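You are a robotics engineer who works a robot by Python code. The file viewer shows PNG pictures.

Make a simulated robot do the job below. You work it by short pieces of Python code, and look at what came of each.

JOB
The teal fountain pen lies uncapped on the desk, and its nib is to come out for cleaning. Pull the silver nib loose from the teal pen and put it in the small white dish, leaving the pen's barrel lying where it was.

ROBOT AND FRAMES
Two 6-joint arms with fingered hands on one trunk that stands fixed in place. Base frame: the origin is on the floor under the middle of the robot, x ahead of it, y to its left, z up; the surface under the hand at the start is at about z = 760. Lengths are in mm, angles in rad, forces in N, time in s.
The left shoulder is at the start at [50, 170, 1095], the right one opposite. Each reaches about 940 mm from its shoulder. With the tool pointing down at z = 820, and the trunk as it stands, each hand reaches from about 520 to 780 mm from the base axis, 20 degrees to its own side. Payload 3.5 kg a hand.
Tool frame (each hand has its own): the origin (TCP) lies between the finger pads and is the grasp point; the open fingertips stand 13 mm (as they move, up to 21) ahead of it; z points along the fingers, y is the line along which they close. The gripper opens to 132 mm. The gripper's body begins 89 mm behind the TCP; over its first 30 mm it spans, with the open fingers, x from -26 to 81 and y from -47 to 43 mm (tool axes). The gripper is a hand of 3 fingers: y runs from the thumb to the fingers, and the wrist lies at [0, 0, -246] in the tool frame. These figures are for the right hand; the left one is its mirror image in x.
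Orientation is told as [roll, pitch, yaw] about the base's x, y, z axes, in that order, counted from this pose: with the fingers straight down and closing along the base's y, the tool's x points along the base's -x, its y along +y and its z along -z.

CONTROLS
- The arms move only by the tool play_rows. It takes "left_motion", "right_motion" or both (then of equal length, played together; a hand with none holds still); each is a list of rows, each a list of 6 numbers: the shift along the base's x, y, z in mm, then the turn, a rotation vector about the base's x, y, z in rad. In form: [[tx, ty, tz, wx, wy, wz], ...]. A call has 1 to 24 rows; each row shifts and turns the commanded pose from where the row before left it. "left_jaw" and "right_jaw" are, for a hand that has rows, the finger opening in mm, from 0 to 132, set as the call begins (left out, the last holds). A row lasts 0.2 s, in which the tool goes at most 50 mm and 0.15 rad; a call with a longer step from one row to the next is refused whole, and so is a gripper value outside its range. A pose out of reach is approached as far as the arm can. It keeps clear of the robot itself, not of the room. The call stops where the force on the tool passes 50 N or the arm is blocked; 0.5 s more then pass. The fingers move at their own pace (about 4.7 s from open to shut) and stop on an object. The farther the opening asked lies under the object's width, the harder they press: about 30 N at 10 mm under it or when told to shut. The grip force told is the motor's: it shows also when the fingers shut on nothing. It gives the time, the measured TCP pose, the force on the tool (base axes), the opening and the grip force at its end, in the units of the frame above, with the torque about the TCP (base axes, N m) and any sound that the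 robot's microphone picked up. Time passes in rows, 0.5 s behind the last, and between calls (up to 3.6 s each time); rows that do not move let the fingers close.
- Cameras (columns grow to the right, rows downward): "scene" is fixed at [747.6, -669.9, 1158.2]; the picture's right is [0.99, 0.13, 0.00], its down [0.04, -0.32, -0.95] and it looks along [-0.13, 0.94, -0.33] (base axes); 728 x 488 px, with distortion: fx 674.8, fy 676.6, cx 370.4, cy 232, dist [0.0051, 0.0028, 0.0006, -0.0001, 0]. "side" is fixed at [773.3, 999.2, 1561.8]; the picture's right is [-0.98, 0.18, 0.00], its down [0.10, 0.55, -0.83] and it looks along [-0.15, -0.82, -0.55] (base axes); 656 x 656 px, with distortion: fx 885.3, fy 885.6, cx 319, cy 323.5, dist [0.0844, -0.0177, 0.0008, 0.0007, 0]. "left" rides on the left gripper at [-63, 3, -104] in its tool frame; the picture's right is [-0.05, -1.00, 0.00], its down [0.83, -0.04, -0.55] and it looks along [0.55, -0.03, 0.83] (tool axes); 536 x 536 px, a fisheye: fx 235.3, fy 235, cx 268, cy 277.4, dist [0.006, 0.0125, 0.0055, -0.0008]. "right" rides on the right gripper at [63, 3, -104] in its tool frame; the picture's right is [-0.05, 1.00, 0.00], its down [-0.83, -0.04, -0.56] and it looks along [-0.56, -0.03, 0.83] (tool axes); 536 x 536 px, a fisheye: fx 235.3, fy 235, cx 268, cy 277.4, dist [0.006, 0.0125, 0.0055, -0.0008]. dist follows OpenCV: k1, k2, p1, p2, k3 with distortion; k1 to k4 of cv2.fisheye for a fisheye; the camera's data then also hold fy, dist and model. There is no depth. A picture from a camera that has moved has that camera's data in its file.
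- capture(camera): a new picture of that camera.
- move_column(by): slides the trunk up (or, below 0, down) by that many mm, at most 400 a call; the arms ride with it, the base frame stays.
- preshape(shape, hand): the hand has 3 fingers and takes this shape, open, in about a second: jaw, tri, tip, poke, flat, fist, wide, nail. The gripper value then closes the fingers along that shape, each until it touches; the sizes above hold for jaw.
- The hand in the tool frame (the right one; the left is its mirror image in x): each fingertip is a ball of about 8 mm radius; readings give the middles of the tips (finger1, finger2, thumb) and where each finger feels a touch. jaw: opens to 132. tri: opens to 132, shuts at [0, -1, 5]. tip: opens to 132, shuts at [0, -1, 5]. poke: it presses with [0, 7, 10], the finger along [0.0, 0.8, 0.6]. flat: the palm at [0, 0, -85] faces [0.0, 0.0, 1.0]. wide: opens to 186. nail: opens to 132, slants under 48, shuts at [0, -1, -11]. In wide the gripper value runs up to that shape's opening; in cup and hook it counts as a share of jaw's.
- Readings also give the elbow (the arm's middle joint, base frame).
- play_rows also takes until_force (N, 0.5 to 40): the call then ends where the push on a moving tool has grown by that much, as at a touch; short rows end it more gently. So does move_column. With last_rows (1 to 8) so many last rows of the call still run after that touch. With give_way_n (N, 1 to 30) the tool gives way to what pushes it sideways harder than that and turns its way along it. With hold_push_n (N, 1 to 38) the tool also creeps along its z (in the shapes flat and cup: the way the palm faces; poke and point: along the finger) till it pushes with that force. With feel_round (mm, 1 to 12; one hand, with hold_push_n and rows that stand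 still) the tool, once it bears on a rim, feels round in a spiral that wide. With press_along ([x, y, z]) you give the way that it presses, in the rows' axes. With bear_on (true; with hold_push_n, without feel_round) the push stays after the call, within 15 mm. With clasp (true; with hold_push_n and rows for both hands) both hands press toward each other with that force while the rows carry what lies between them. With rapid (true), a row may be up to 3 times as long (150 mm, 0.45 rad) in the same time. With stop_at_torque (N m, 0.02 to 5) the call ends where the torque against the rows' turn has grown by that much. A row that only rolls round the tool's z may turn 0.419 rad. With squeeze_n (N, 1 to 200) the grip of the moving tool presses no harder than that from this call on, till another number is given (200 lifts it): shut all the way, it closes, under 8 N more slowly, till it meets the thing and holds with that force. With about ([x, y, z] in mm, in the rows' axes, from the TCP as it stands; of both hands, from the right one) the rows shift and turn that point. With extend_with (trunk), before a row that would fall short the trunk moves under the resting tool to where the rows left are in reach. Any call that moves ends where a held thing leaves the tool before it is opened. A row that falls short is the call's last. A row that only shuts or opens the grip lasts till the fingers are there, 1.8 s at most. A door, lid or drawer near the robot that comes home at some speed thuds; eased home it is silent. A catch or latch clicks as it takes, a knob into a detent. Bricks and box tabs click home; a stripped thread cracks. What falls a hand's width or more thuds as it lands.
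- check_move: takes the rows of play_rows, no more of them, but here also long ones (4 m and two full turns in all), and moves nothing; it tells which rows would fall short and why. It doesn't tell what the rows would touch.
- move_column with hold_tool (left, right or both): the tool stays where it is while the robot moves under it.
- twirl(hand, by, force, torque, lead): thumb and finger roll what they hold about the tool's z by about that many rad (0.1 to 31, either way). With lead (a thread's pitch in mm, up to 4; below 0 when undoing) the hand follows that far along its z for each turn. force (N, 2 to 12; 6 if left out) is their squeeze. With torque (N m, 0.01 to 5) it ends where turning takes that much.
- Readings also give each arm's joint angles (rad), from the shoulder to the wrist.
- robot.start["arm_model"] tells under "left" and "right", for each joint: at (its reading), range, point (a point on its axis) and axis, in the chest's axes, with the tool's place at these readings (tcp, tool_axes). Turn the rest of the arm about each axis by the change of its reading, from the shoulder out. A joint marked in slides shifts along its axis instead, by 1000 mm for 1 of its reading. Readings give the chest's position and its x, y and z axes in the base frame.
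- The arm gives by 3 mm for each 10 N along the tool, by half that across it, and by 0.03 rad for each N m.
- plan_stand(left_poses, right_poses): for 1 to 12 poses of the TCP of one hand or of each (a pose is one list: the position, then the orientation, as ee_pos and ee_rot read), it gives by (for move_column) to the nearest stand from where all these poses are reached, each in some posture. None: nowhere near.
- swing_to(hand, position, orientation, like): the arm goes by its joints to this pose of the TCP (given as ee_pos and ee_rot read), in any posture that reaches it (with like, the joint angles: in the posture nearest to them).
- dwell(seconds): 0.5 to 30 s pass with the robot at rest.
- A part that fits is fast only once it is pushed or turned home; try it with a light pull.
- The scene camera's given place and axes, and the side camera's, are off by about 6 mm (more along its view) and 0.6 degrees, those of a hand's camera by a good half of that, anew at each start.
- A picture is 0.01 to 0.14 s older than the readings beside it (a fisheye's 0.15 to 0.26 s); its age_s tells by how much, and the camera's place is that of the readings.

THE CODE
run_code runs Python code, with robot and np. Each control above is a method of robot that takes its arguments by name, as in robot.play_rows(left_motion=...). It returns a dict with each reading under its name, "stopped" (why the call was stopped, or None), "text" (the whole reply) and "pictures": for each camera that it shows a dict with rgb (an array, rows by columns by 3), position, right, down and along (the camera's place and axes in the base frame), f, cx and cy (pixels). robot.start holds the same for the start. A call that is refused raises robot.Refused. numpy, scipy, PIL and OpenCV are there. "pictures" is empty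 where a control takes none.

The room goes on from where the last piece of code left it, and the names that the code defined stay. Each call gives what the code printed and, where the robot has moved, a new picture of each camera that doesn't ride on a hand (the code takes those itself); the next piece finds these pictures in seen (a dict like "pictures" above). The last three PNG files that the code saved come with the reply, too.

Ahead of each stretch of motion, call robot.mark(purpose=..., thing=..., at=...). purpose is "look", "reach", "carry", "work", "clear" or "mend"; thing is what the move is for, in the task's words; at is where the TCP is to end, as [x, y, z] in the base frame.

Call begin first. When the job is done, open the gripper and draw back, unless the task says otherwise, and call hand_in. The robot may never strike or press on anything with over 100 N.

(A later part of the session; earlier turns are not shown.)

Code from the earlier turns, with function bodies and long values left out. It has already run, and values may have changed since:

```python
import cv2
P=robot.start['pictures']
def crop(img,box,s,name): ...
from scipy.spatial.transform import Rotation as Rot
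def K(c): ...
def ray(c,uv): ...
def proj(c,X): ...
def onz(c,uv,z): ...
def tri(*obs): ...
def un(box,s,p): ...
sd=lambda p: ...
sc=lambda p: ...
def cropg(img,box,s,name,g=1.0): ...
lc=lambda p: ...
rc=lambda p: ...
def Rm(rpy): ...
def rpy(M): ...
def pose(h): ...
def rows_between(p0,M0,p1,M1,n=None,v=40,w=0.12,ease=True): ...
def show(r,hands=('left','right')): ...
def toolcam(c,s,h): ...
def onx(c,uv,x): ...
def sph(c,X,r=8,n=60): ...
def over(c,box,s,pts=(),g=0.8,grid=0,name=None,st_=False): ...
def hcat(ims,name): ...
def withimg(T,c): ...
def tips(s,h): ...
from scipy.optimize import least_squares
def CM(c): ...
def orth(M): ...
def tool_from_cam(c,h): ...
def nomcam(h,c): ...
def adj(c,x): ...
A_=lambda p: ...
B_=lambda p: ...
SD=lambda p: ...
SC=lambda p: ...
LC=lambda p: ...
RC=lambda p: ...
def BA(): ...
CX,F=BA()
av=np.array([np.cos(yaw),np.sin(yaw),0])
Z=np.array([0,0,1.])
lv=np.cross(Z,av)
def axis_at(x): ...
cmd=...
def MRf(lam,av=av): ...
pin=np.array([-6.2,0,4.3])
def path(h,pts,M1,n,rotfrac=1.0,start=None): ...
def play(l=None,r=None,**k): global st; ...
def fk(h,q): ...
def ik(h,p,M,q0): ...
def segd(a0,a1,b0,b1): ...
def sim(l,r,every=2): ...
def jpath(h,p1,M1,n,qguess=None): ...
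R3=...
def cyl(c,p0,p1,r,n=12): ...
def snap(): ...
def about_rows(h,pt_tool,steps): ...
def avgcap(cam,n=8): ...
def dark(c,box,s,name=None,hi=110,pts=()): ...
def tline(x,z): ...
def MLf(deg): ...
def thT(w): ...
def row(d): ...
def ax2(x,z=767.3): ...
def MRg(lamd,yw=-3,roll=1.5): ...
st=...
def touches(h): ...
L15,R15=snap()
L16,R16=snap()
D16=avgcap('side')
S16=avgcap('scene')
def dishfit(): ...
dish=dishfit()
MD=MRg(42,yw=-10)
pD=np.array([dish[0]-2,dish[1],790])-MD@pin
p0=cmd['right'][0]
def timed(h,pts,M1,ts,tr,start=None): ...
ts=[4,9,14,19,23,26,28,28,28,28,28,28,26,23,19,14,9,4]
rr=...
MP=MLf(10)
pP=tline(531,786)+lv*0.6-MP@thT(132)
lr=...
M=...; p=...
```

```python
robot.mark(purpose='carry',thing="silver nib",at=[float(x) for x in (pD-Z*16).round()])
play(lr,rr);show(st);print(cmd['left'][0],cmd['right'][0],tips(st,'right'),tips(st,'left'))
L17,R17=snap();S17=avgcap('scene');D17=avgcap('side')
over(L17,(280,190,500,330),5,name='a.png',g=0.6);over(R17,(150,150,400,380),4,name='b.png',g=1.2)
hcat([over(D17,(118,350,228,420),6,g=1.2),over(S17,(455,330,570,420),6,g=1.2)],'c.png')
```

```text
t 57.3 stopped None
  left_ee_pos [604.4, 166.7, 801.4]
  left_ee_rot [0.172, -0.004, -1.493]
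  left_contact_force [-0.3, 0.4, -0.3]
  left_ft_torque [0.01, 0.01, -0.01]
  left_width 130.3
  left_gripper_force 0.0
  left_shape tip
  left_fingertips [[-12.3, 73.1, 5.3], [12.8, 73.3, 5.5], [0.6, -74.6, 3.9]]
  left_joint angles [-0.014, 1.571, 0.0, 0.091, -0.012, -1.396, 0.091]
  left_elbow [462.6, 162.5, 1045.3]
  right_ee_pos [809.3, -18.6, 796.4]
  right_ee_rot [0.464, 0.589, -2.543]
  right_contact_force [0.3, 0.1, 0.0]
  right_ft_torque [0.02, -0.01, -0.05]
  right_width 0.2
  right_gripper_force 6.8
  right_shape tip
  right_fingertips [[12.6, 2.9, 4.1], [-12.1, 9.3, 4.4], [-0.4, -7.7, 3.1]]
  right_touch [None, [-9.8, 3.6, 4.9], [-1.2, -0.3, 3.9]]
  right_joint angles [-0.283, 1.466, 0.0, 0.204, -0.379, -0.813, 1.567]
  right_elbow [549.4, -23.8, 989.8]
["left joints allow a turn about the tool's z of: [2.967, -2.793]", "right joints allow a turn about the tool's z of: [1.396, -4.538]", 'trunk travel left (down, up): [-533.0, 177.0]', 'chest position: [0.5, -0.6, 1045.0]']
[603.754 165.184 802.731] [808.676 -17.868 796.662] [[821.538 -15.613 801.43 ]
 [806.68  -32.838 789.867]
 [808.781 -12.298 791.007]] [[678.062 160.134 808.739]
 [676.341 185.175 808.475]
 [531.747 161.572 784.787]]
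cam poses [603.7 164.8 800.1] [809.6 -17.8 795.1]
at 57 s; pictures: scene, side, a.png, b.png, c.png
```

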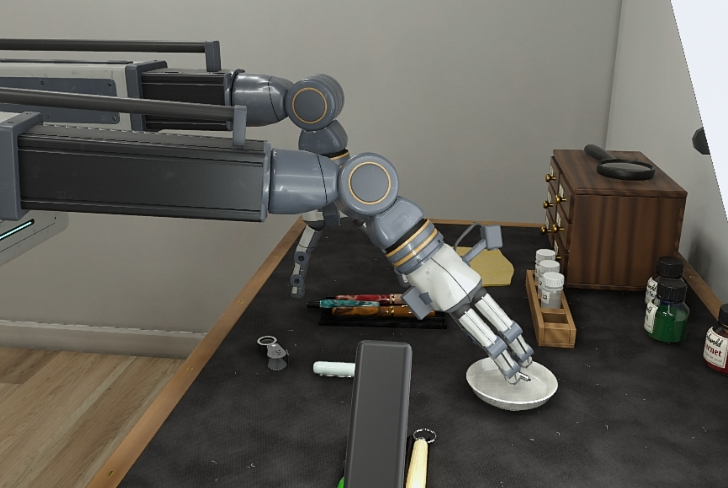

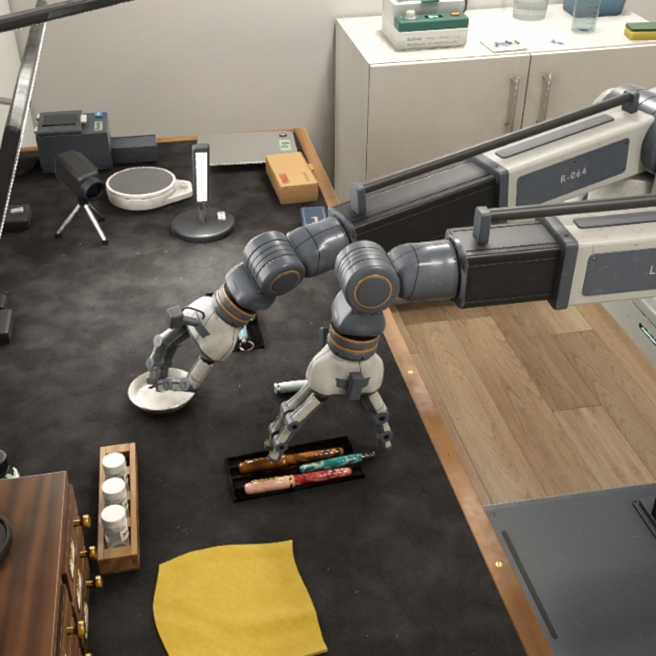

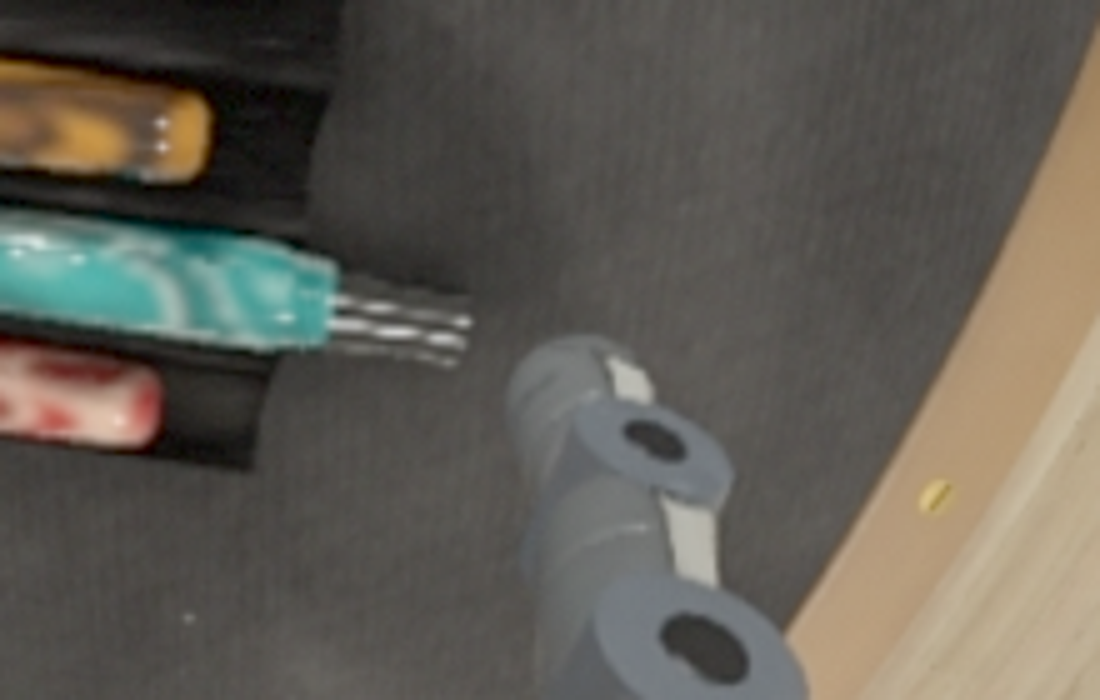

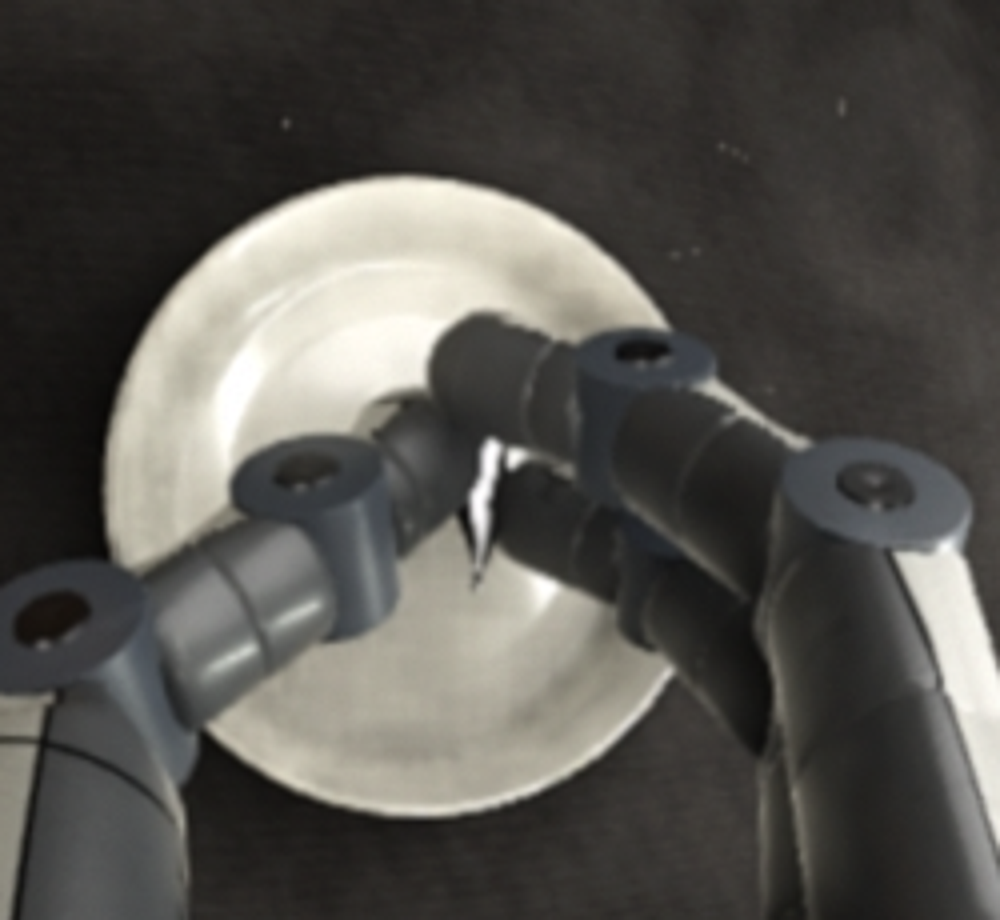

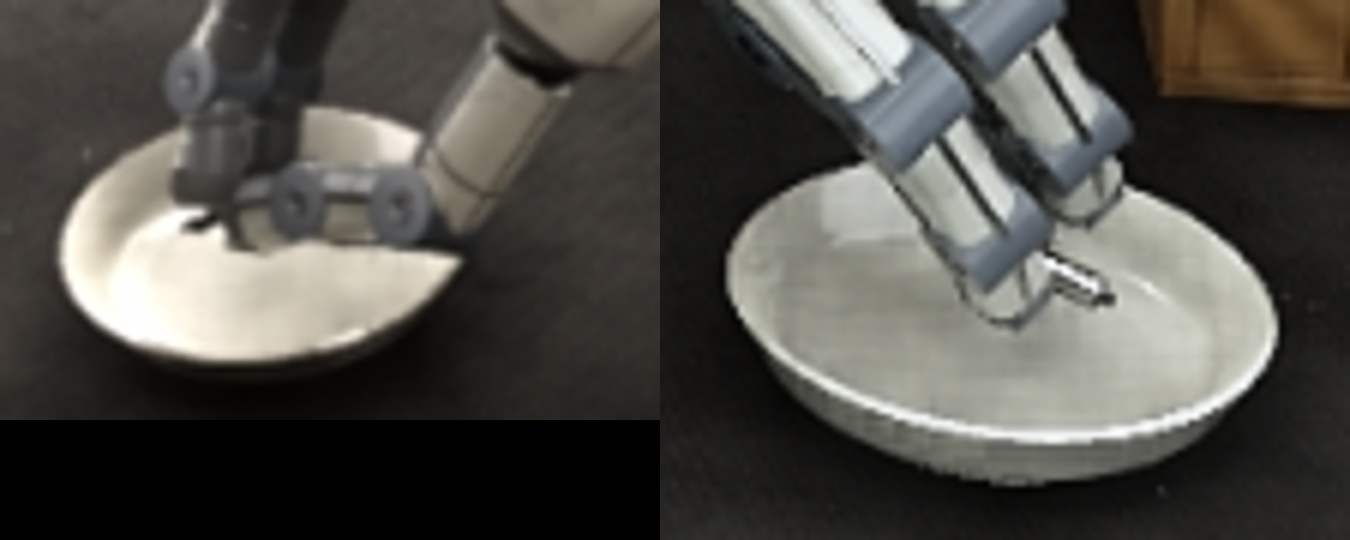

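```python
play(None,[row([0,0,-z]) for z in[2,3,3,2,1.2,1,1,1,1,1,1]],until_force=1.5);show(st,('right',));print(tips(st,'right'),touches('right'))
S18=avgcap('scene',3);D18=avgcap('side',3)
hcat([over(D18,(118,350,228,420),6,g=1.2),over(S18,(455,330,570,420),6,g=1.2)],'c.png')
```

```text
t 59.7 stopped stopped in row 9 (right hand): the force on the tool changed by as much as was asked; the commanded pose now lies on the row's line, as far along as the tool got
  right_ee_pos [809.0, -18.6, 782.3]
  right_ee_rot [0.464, 0.589, -2.543]
  right_contact_force [0.3, 0.5, 0.5]
  right_ft_torque [0.01, 0.03, 0.0]
  right_width 0.5
  right_gripper_force 8.5
  right_shape tip
  right_fingertips [[11.9, 1.5, 2.6], [-11.2, 8.8, 3.2], [-0.4, -7.7, 3.1]]
  right_touch [None, [-8.3, 3.8, 3.6], [-3.1, -2.7, 4.0]]
  right_joint angles [-0.284, 1.447, 0.0, 0.204, -0.387, -0.796, 1.58]
  right_elbow [551.5, -22.8, 980.9]
["right joints allow a turn about the tool's z of: [1.396, -4.538]", 'trunk travel left (down, up): [-531.0, 179.0]', 'chest position: [0.5, -0.6, 1045.0]', "stopped in row 9 (right hand): the force on the tool changed by as much as was asked; the commanded pose now lies on the row's line, as far along as the tool got"]
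[[819.345 -14.576 787.536]
 [806.054 -31.869 776.973]
 [808.481 -12.298 776.907]] [None, array([806.8, -26.2, 776.4]), array([808.7, -18. , 776.6])]
at 60 s; pictures: scene, side, c.png
```

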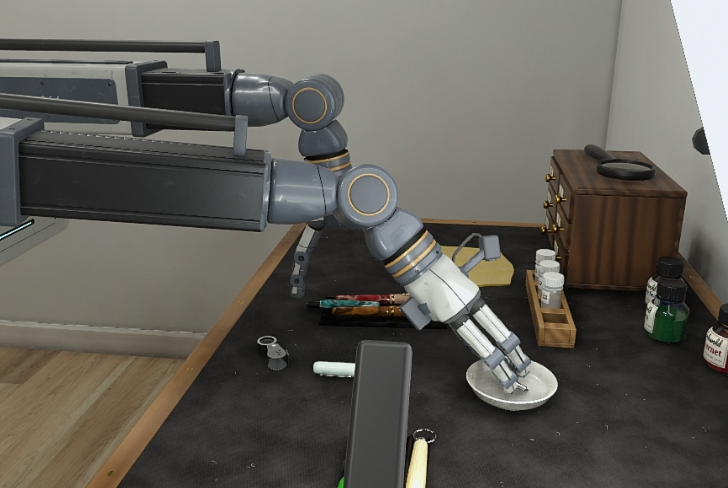

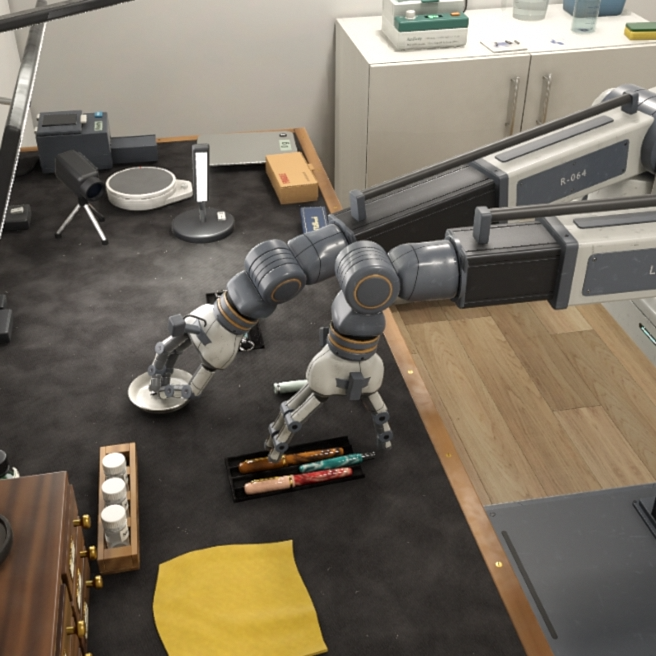

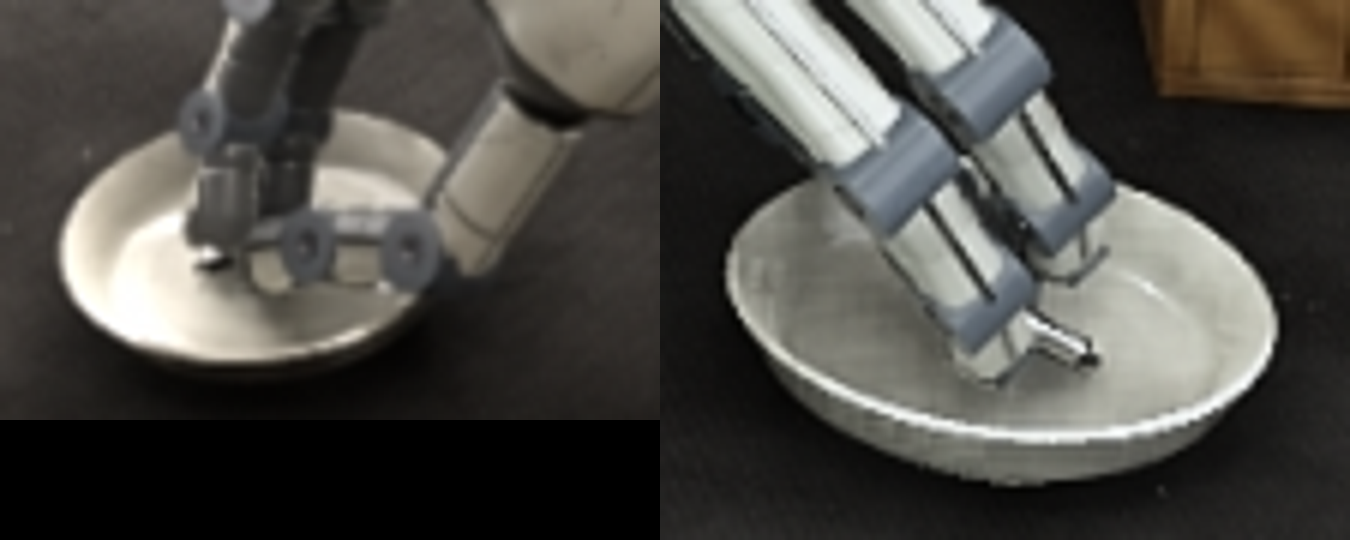

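```python
cmd['right'][0]=np.array([809.0,-18.4,782.2])
pUp=np.array([765,-75,880.])
robot.mark(purpose='clear',thing="silver nib",at=[float(x) for x in pUp])
rows=[row([0,0,0.8]),row([0,0,0.8]),row([0,0,0.4]),row([0,0,1])]
rows+=timed('right',[cmd['right'][0]+[-1,0,28],pUp],MD,[3,7,12,17,20,20,18,12,6],[1]*9,start=(cmd['right'][0]+Z*3,MD))
play(None,rows,right_jaw=13);show(st,('right',))
L19,R19=snap();S19=avgcap('scene',3);D19=avgcap('side',3)
hcat([over(D19,(118,350,228,420),6,g=1.2),over(S19,(455,330,570,420),6,g=1.2)],'c.png')
over(R19,(80,150,330,400),4,name='b.png',g=1.2)
c=adj(L19,CX['left']);pl,Ml=tool_from_cam(L19,'left');th=pl+Ml@thT(132);print('thumb',th)
over(c,(200,190,460,330),5,[(proj(c,np.array([np.r_[(th+av*d)[:2],767] for d in range(0,110,5)])),'yellow')],name='a.png',g=0.6)
print('section end',onz(c,un((280,190),5,(466,332)),767),'barrel front',onz(c,un((280,190),5,(333,303)),771))
```

```text
t 63.3 stopped None
  right_ee_pos [765.7, -74.4, 881.2]
  right_ee_rot [0.462, 0.59, -2.552]
  right_contact_force [0.0, -0.7, -0.1]
  right_ft_torque [0.02, 0.0, -0.02]
  right_width 12.9
  right_gripper_force 0.0
  right_shape tip
  right_fingertips [[11.4, 13.7, 5.4], [-11.5, 15.1, 5.6], [-0.1, -15.7, 4.6]]
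  right_joint angles [-0.211, 1.607, 0.0, 0.145, -0.291, -0.927, 1.428]
  right_elbow [504.6, -71.0, 1064.5]
["right joints allow a turn about the tool's z of: [1.571, -4.363]", 'trunk travel left (down, up): [-531.0, 179.0]', 'chest position: [0.4, -0.7, 1045.0]']
cam poses [603.6 164.7 800.1] [765.9 -74.3 882.2]
thumb [530.819 159.083 783.348]
section end [541.161 160.246 767.   ] barrel front [560.763 158.917 771.   ]
at 63 s; pictures: scene, side, c.png, b.png, a.png
```

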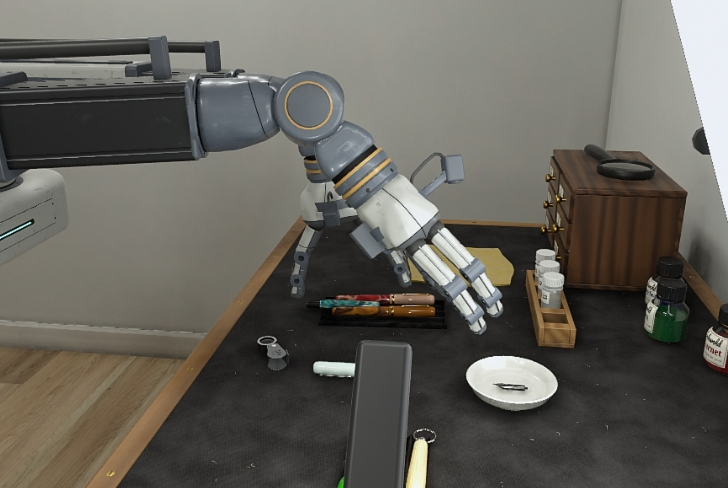

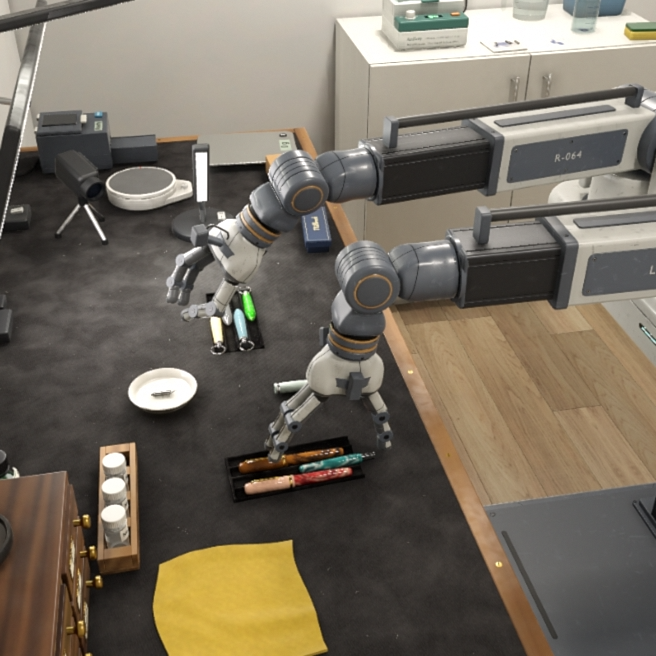

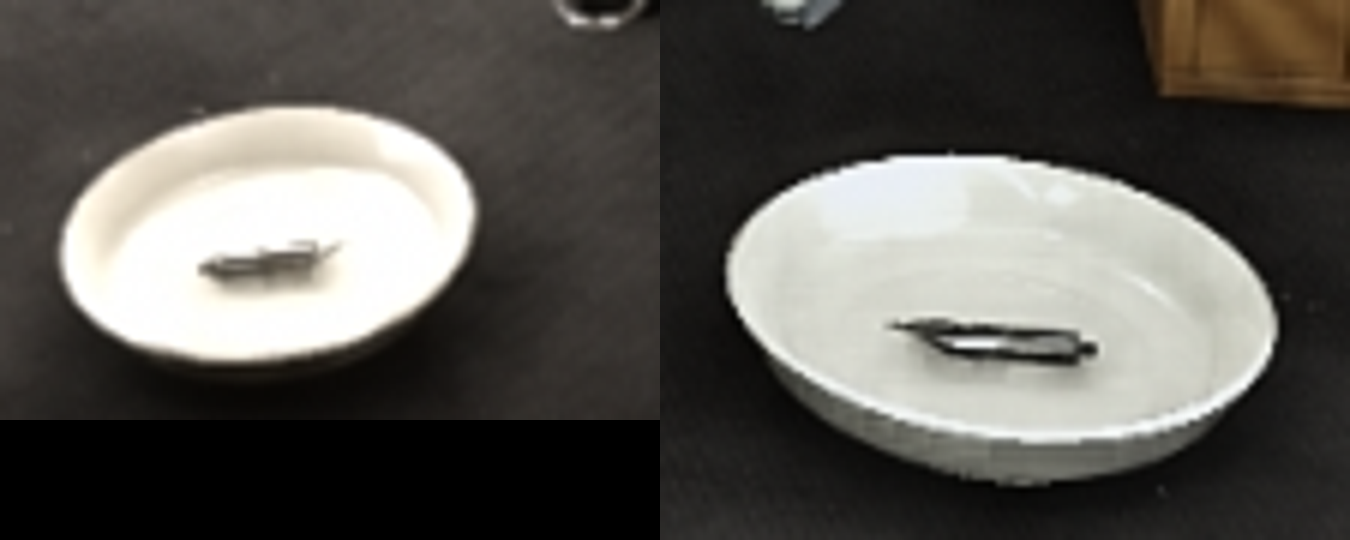

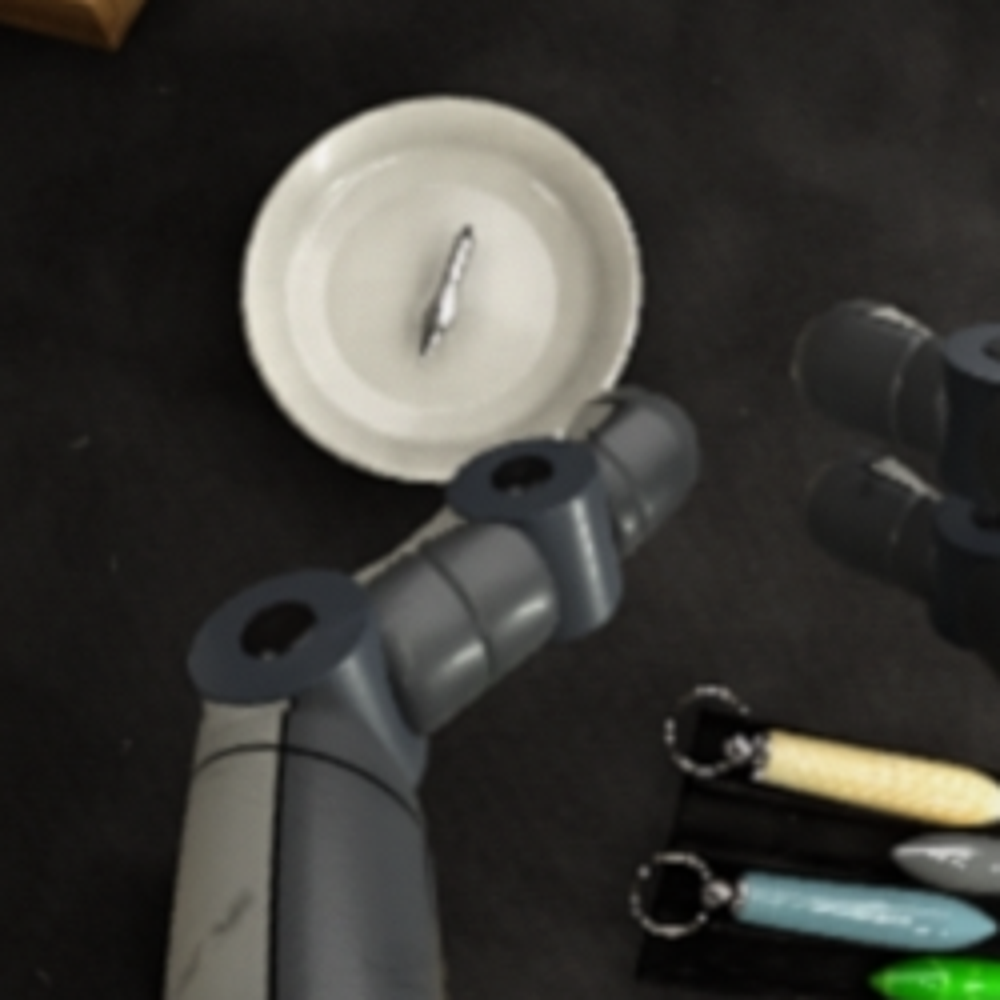

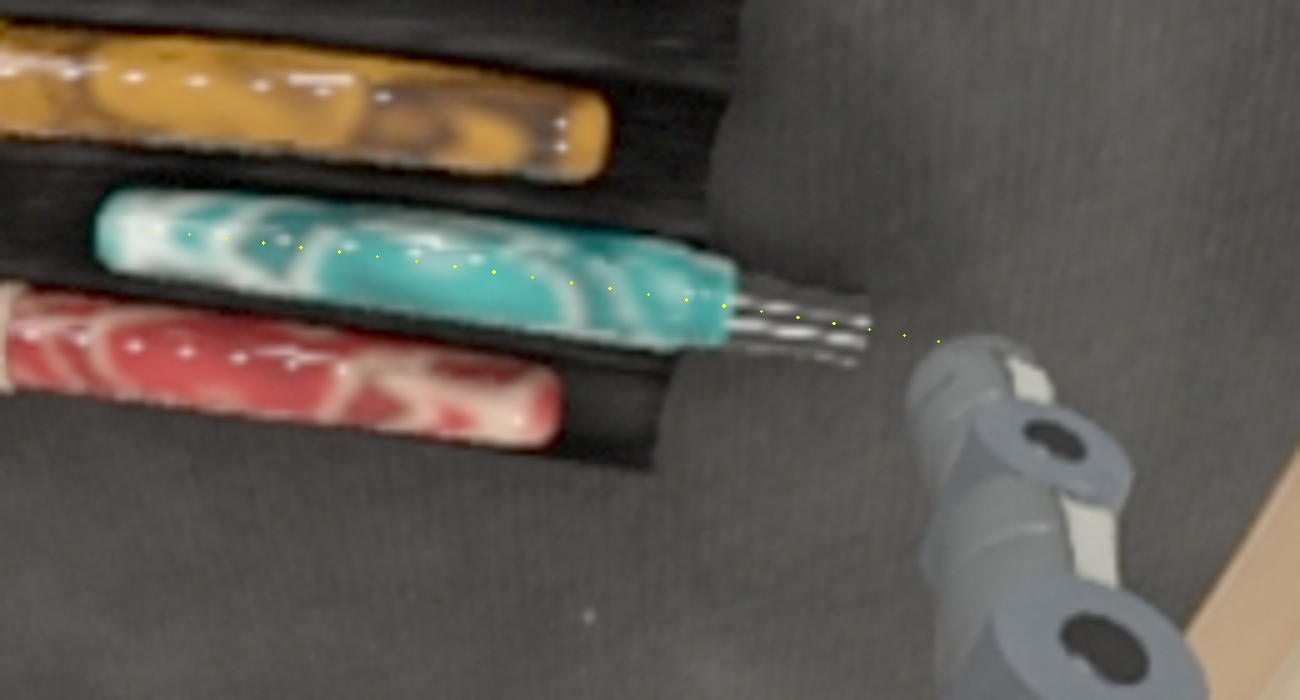

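```python
cmd['left'][0]=np.array([604.0,165.5,800.8])
rows=[row(-av*1-Z*2),row(-av*0.7-Z*3.5),row(-Z*3),row(av*1.2-Z*1.5),row(av*2),row(av*3)]+[row(av*4.8)]*14+[row(av*3.5),row(av*2),row(av*1)]
robot.mark(purpose='work',thing="teal pen's barrel",at=[float(x) for x in (cmd['left'][0]+np.sum(rows,0)[:3]).round()])
play(rows,None,until_force=5);show(st,('left',))
L20,R20=snap();c=adj(L20,CX['left'])
over(c,(160,170,500,340),4,[(proj(c,np.array(list(F.values()))-Z*2),'lime')],name='a.png',g=0.6)
```

```text
t 68.1 stopped None
  left_ee_pos [681.8, 172.2, 792.3]
  left_ee_rot [0.172, -0.004, -1.493]
  left_contact_force [-0.3, 0.4, 0.4]
  left_ft_torque [-0.01, 0.04, -0.02]
  left_width 130.3
  left_gripper_force 0.1
  left_shape tip
  left_fingertips [[-12.3, 73.1, 5.3], [12.8, 73.3, 5.5], [0.6, -74.6, 3.9]]
  left_joint angles [-0.002, 1.555, 0.0, 0.169, -0.01, -1.382, 0.08]
  left_elbow [537.3, 168.8, 1037.0]
["left joints allow a turn about the tool's z of: [2.967, -2.793]", 'trunk travel left (down, up): [-531.0, 179.0]', 'chest position: [0.6, -0.7, 1045.0]']
cam poses [681.  171.8 791.1] [766.2 -74.2 882. ]
at 68 s; pictures: scene, side, a.png
```

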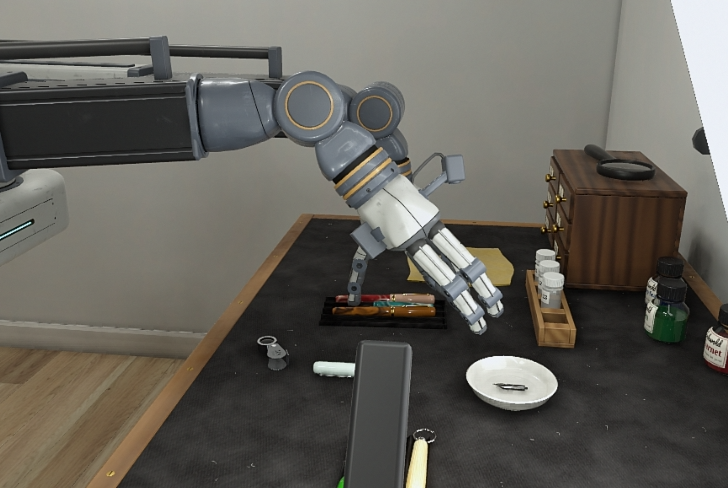

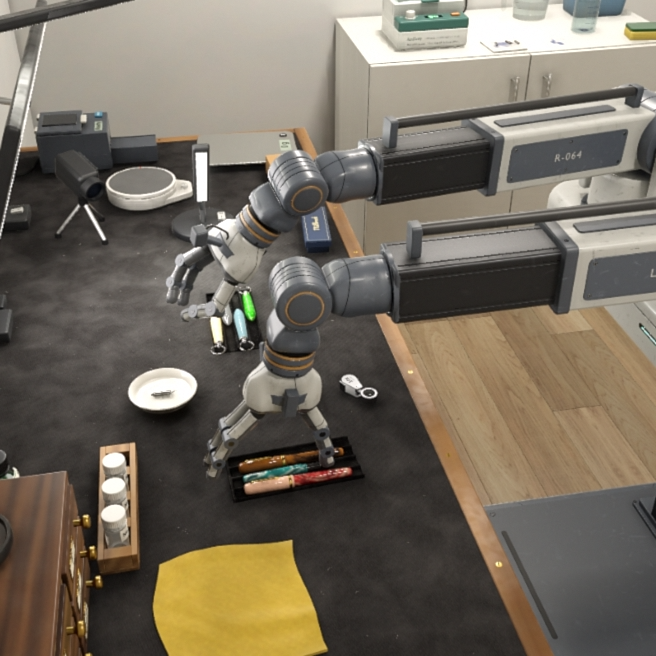

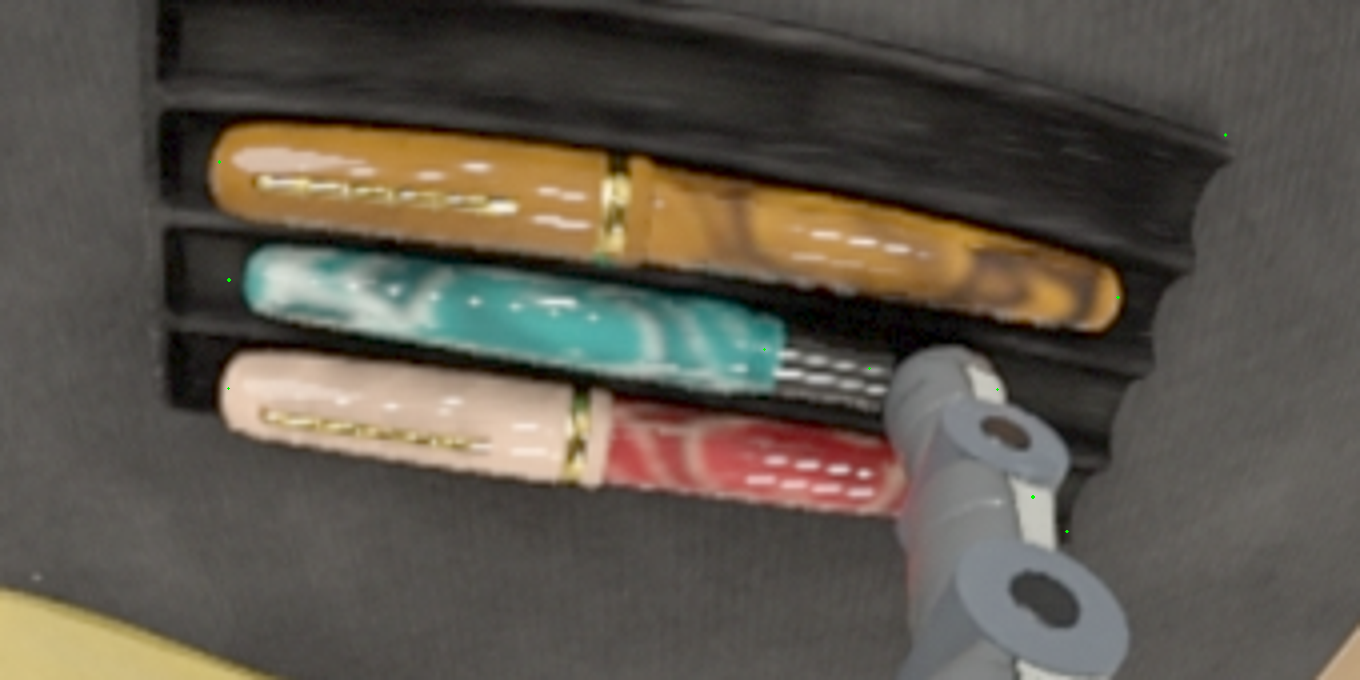

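```python
play([row(av*1.7),row(av*1.7)],None)
p0=cmd['left'][0].copy();pE=np.array([645,255,925.])
robot.mark(purpose='clear',thing="teal pen's barrel",at=[float(x) for x in pE])
ts=[2,4,8,12,16,19,20,20,20,18,15,11,7,3]
lr=timed('left',[p0-av*3+Z*4,p0-av*6+Z*40,pE],MP,ts,[1]*14)
rr=timed('right',[[742,-105,910],[715,-135,935]],MD,ts,[1]*14)
ck=robot.check_move(left_motion=lr,right_motion=rr)['text'];print(ck)
if ck.startswith('every row'):
    play(lr,rr,right_jaw=132);show(st)
    S21=avgcap('scene',3);D21=avgcap('side',3);L21,R21=snap()
    a=[over(c,(215,425,375,515),5) for c in(P['side'],D21)];hcat(a,'a.png')
    a=[over(c,(310,275,460,345),5) for c in(P['scene'],S21)];hcat(a,'b.png')
    over(L21,(0,0,536,536),2,name='c.png')
```

```text
every row is in reach
left fingertips at the last pose, as now bent (base frame): [[719.0, 249.0, 934.0], [717.0, 273.0, 934.0], [573.0, 250.0, 909.0]]
right fingertips at the last pose, as now bent (base frame): [[731.0, -142.0, 945.0], [715.0, -154.0, 931.0], [713.0, -121.0, 928.0]]
t 72.2 stopped None
  left_ee_pos [645.5, 257.5, 926.8]
  left_ee_rot [0.176, -0.003, -1.495]
  left_contact_force [0.3, 0.6, -0.1]
  left_ft_torque [-0.01, -0.02, -0.03]
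  left_width 130.3
  left_gripper_force 0.0
  left_shape tip
  left_fingertips [[-12.3, 73.1, 5.3], [12.8, 73.3, 5.5], [0.6, -74.6, 3.9]]
  left_joint angles [0.152, 1.791, 0.0, 0.152, 0.017, -1.616, -0.073]
  left_elbow [506.4, 238.3, 1149.9]
  right_ee_pos [716.1, -135.0, 937.4]
  right_ee_rot [0.462, 0.59, -2.552]
  right_contact_force [-0.7, 0.3, -0.4]
  right_ft_torque [0.02, 0.02, 0.01]
  right_width 131.6
  right_gripper_force 0.1
  right_shape tip
  right_fingertips [[12.6, 74.3, 4.9], [-11.8, 73.6, 5.1], [-0.2, -75.1, 4.4]]
  right_joint angles [-0.113, 1.719, 0.0, 0.091, -0.199, -1.012, 1.279]
  right_elbow [453.9, -124.5, 1105.8]
["left joints allow a turn about the tool's z of: [2.793, -2.967]", "right joints allow a turn about the tool's z of: [1.745, -4.189]", 'trunk travel left (down, up): [-531.0, 179.0]', 'chest position: [0.5, -0.6, 1045.0]']
cam poses [645.2 257.9 925.9] [ 716.5 -134.8  936.7]
at 72 s; pictures: scene, side, a.png, b.png, c.png
```

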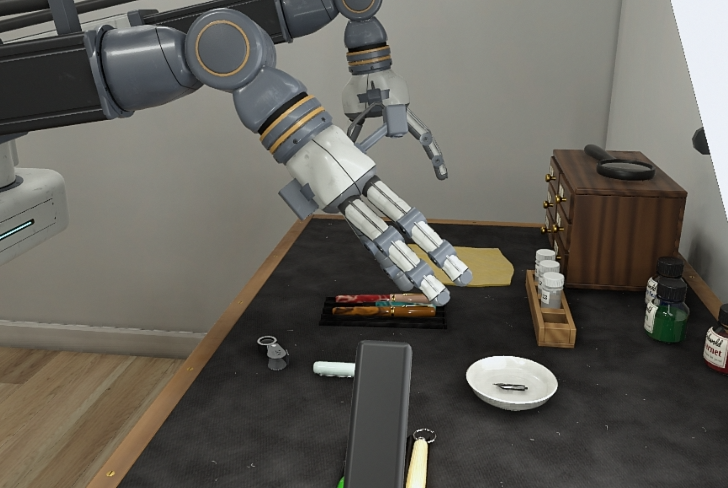

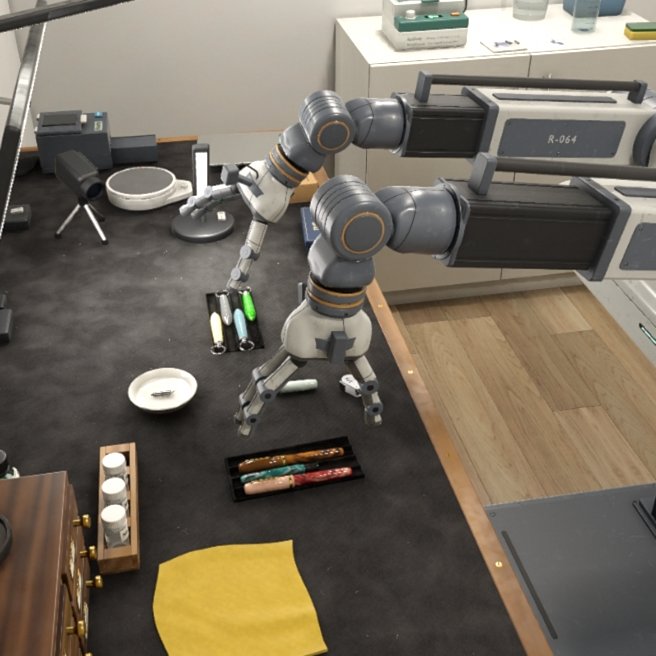

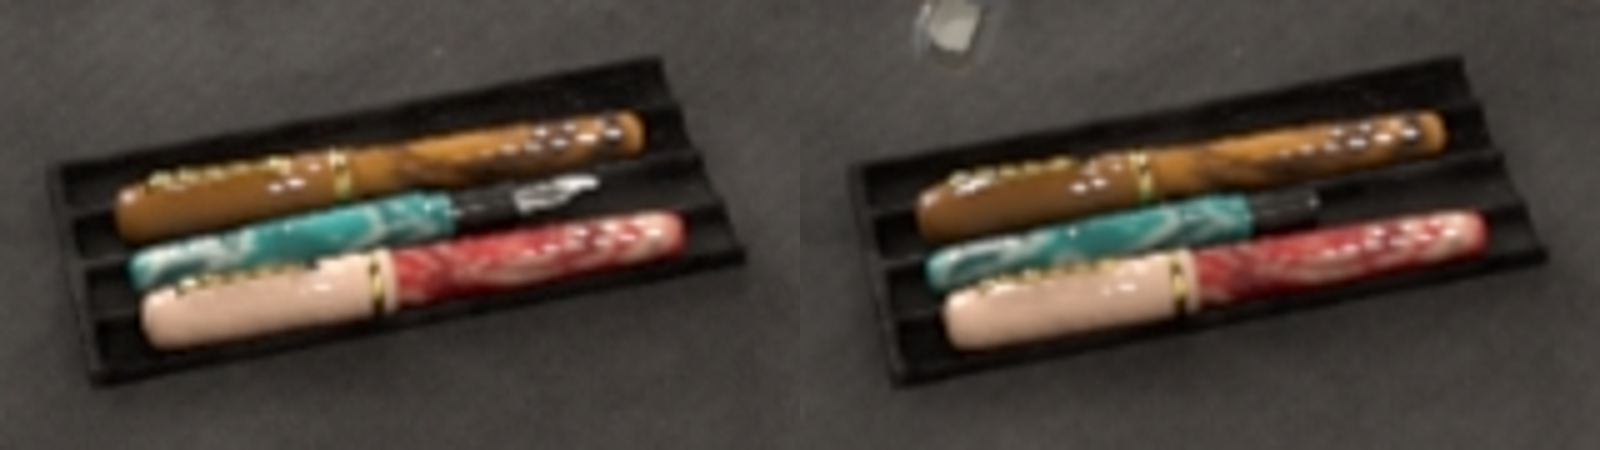

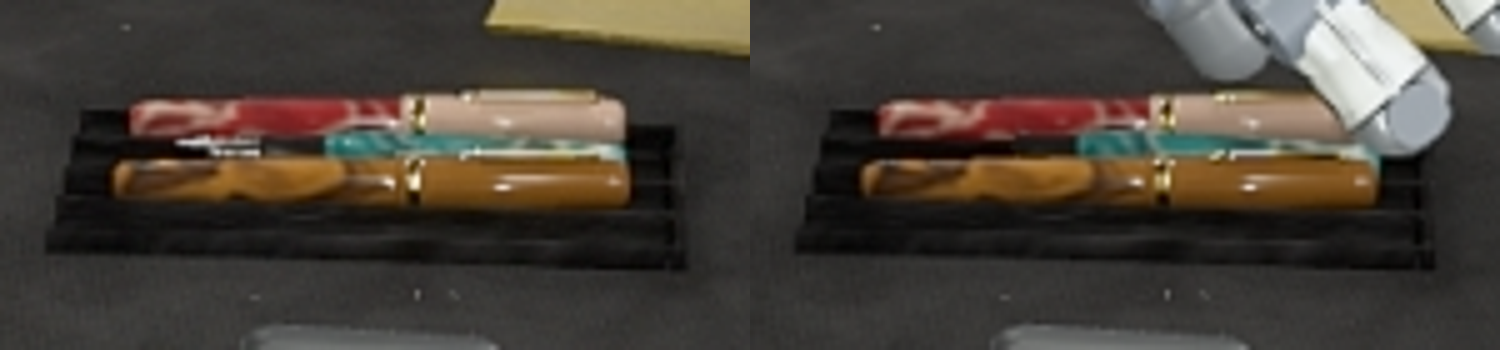

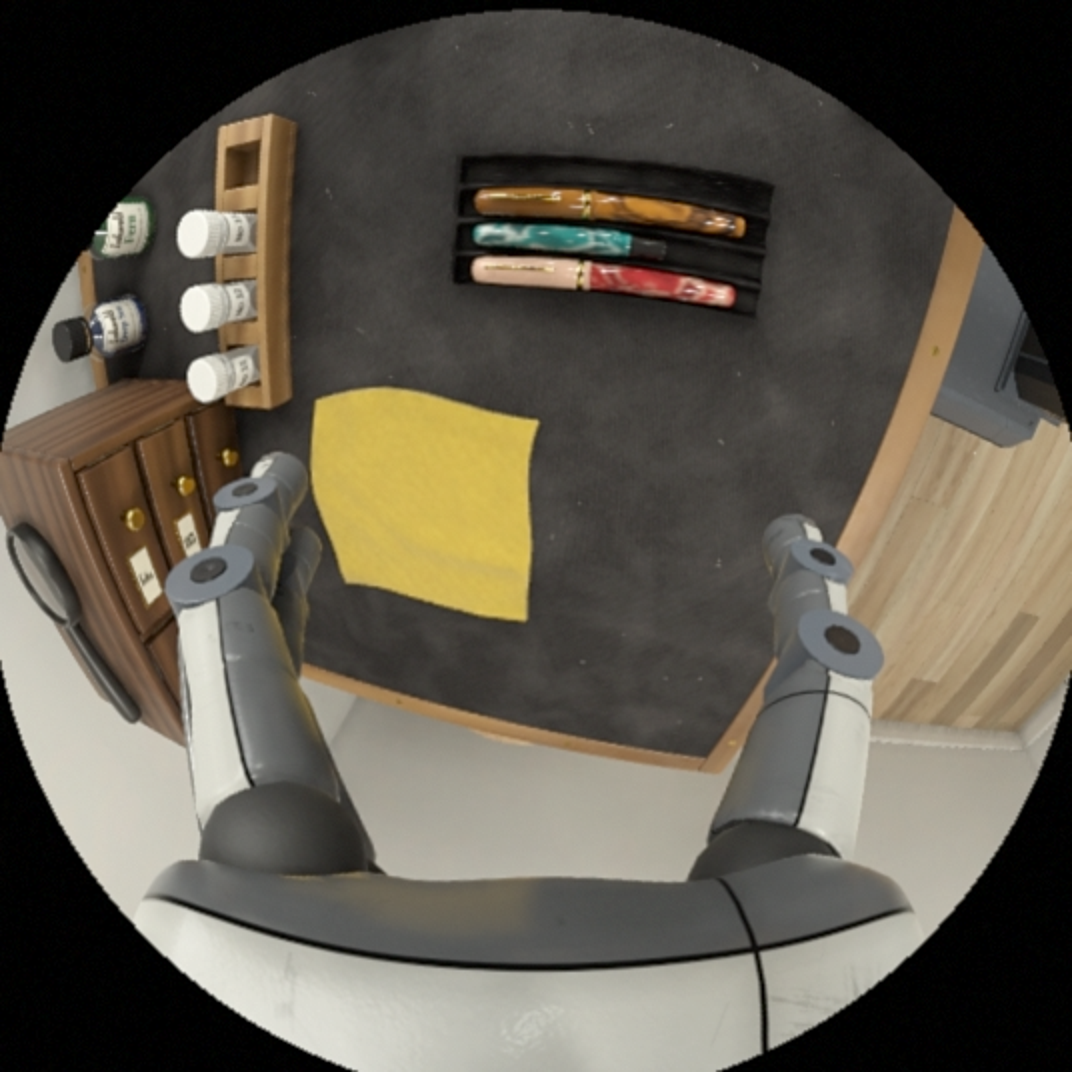

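Request:
hand_in()

```text
Handed in.
```

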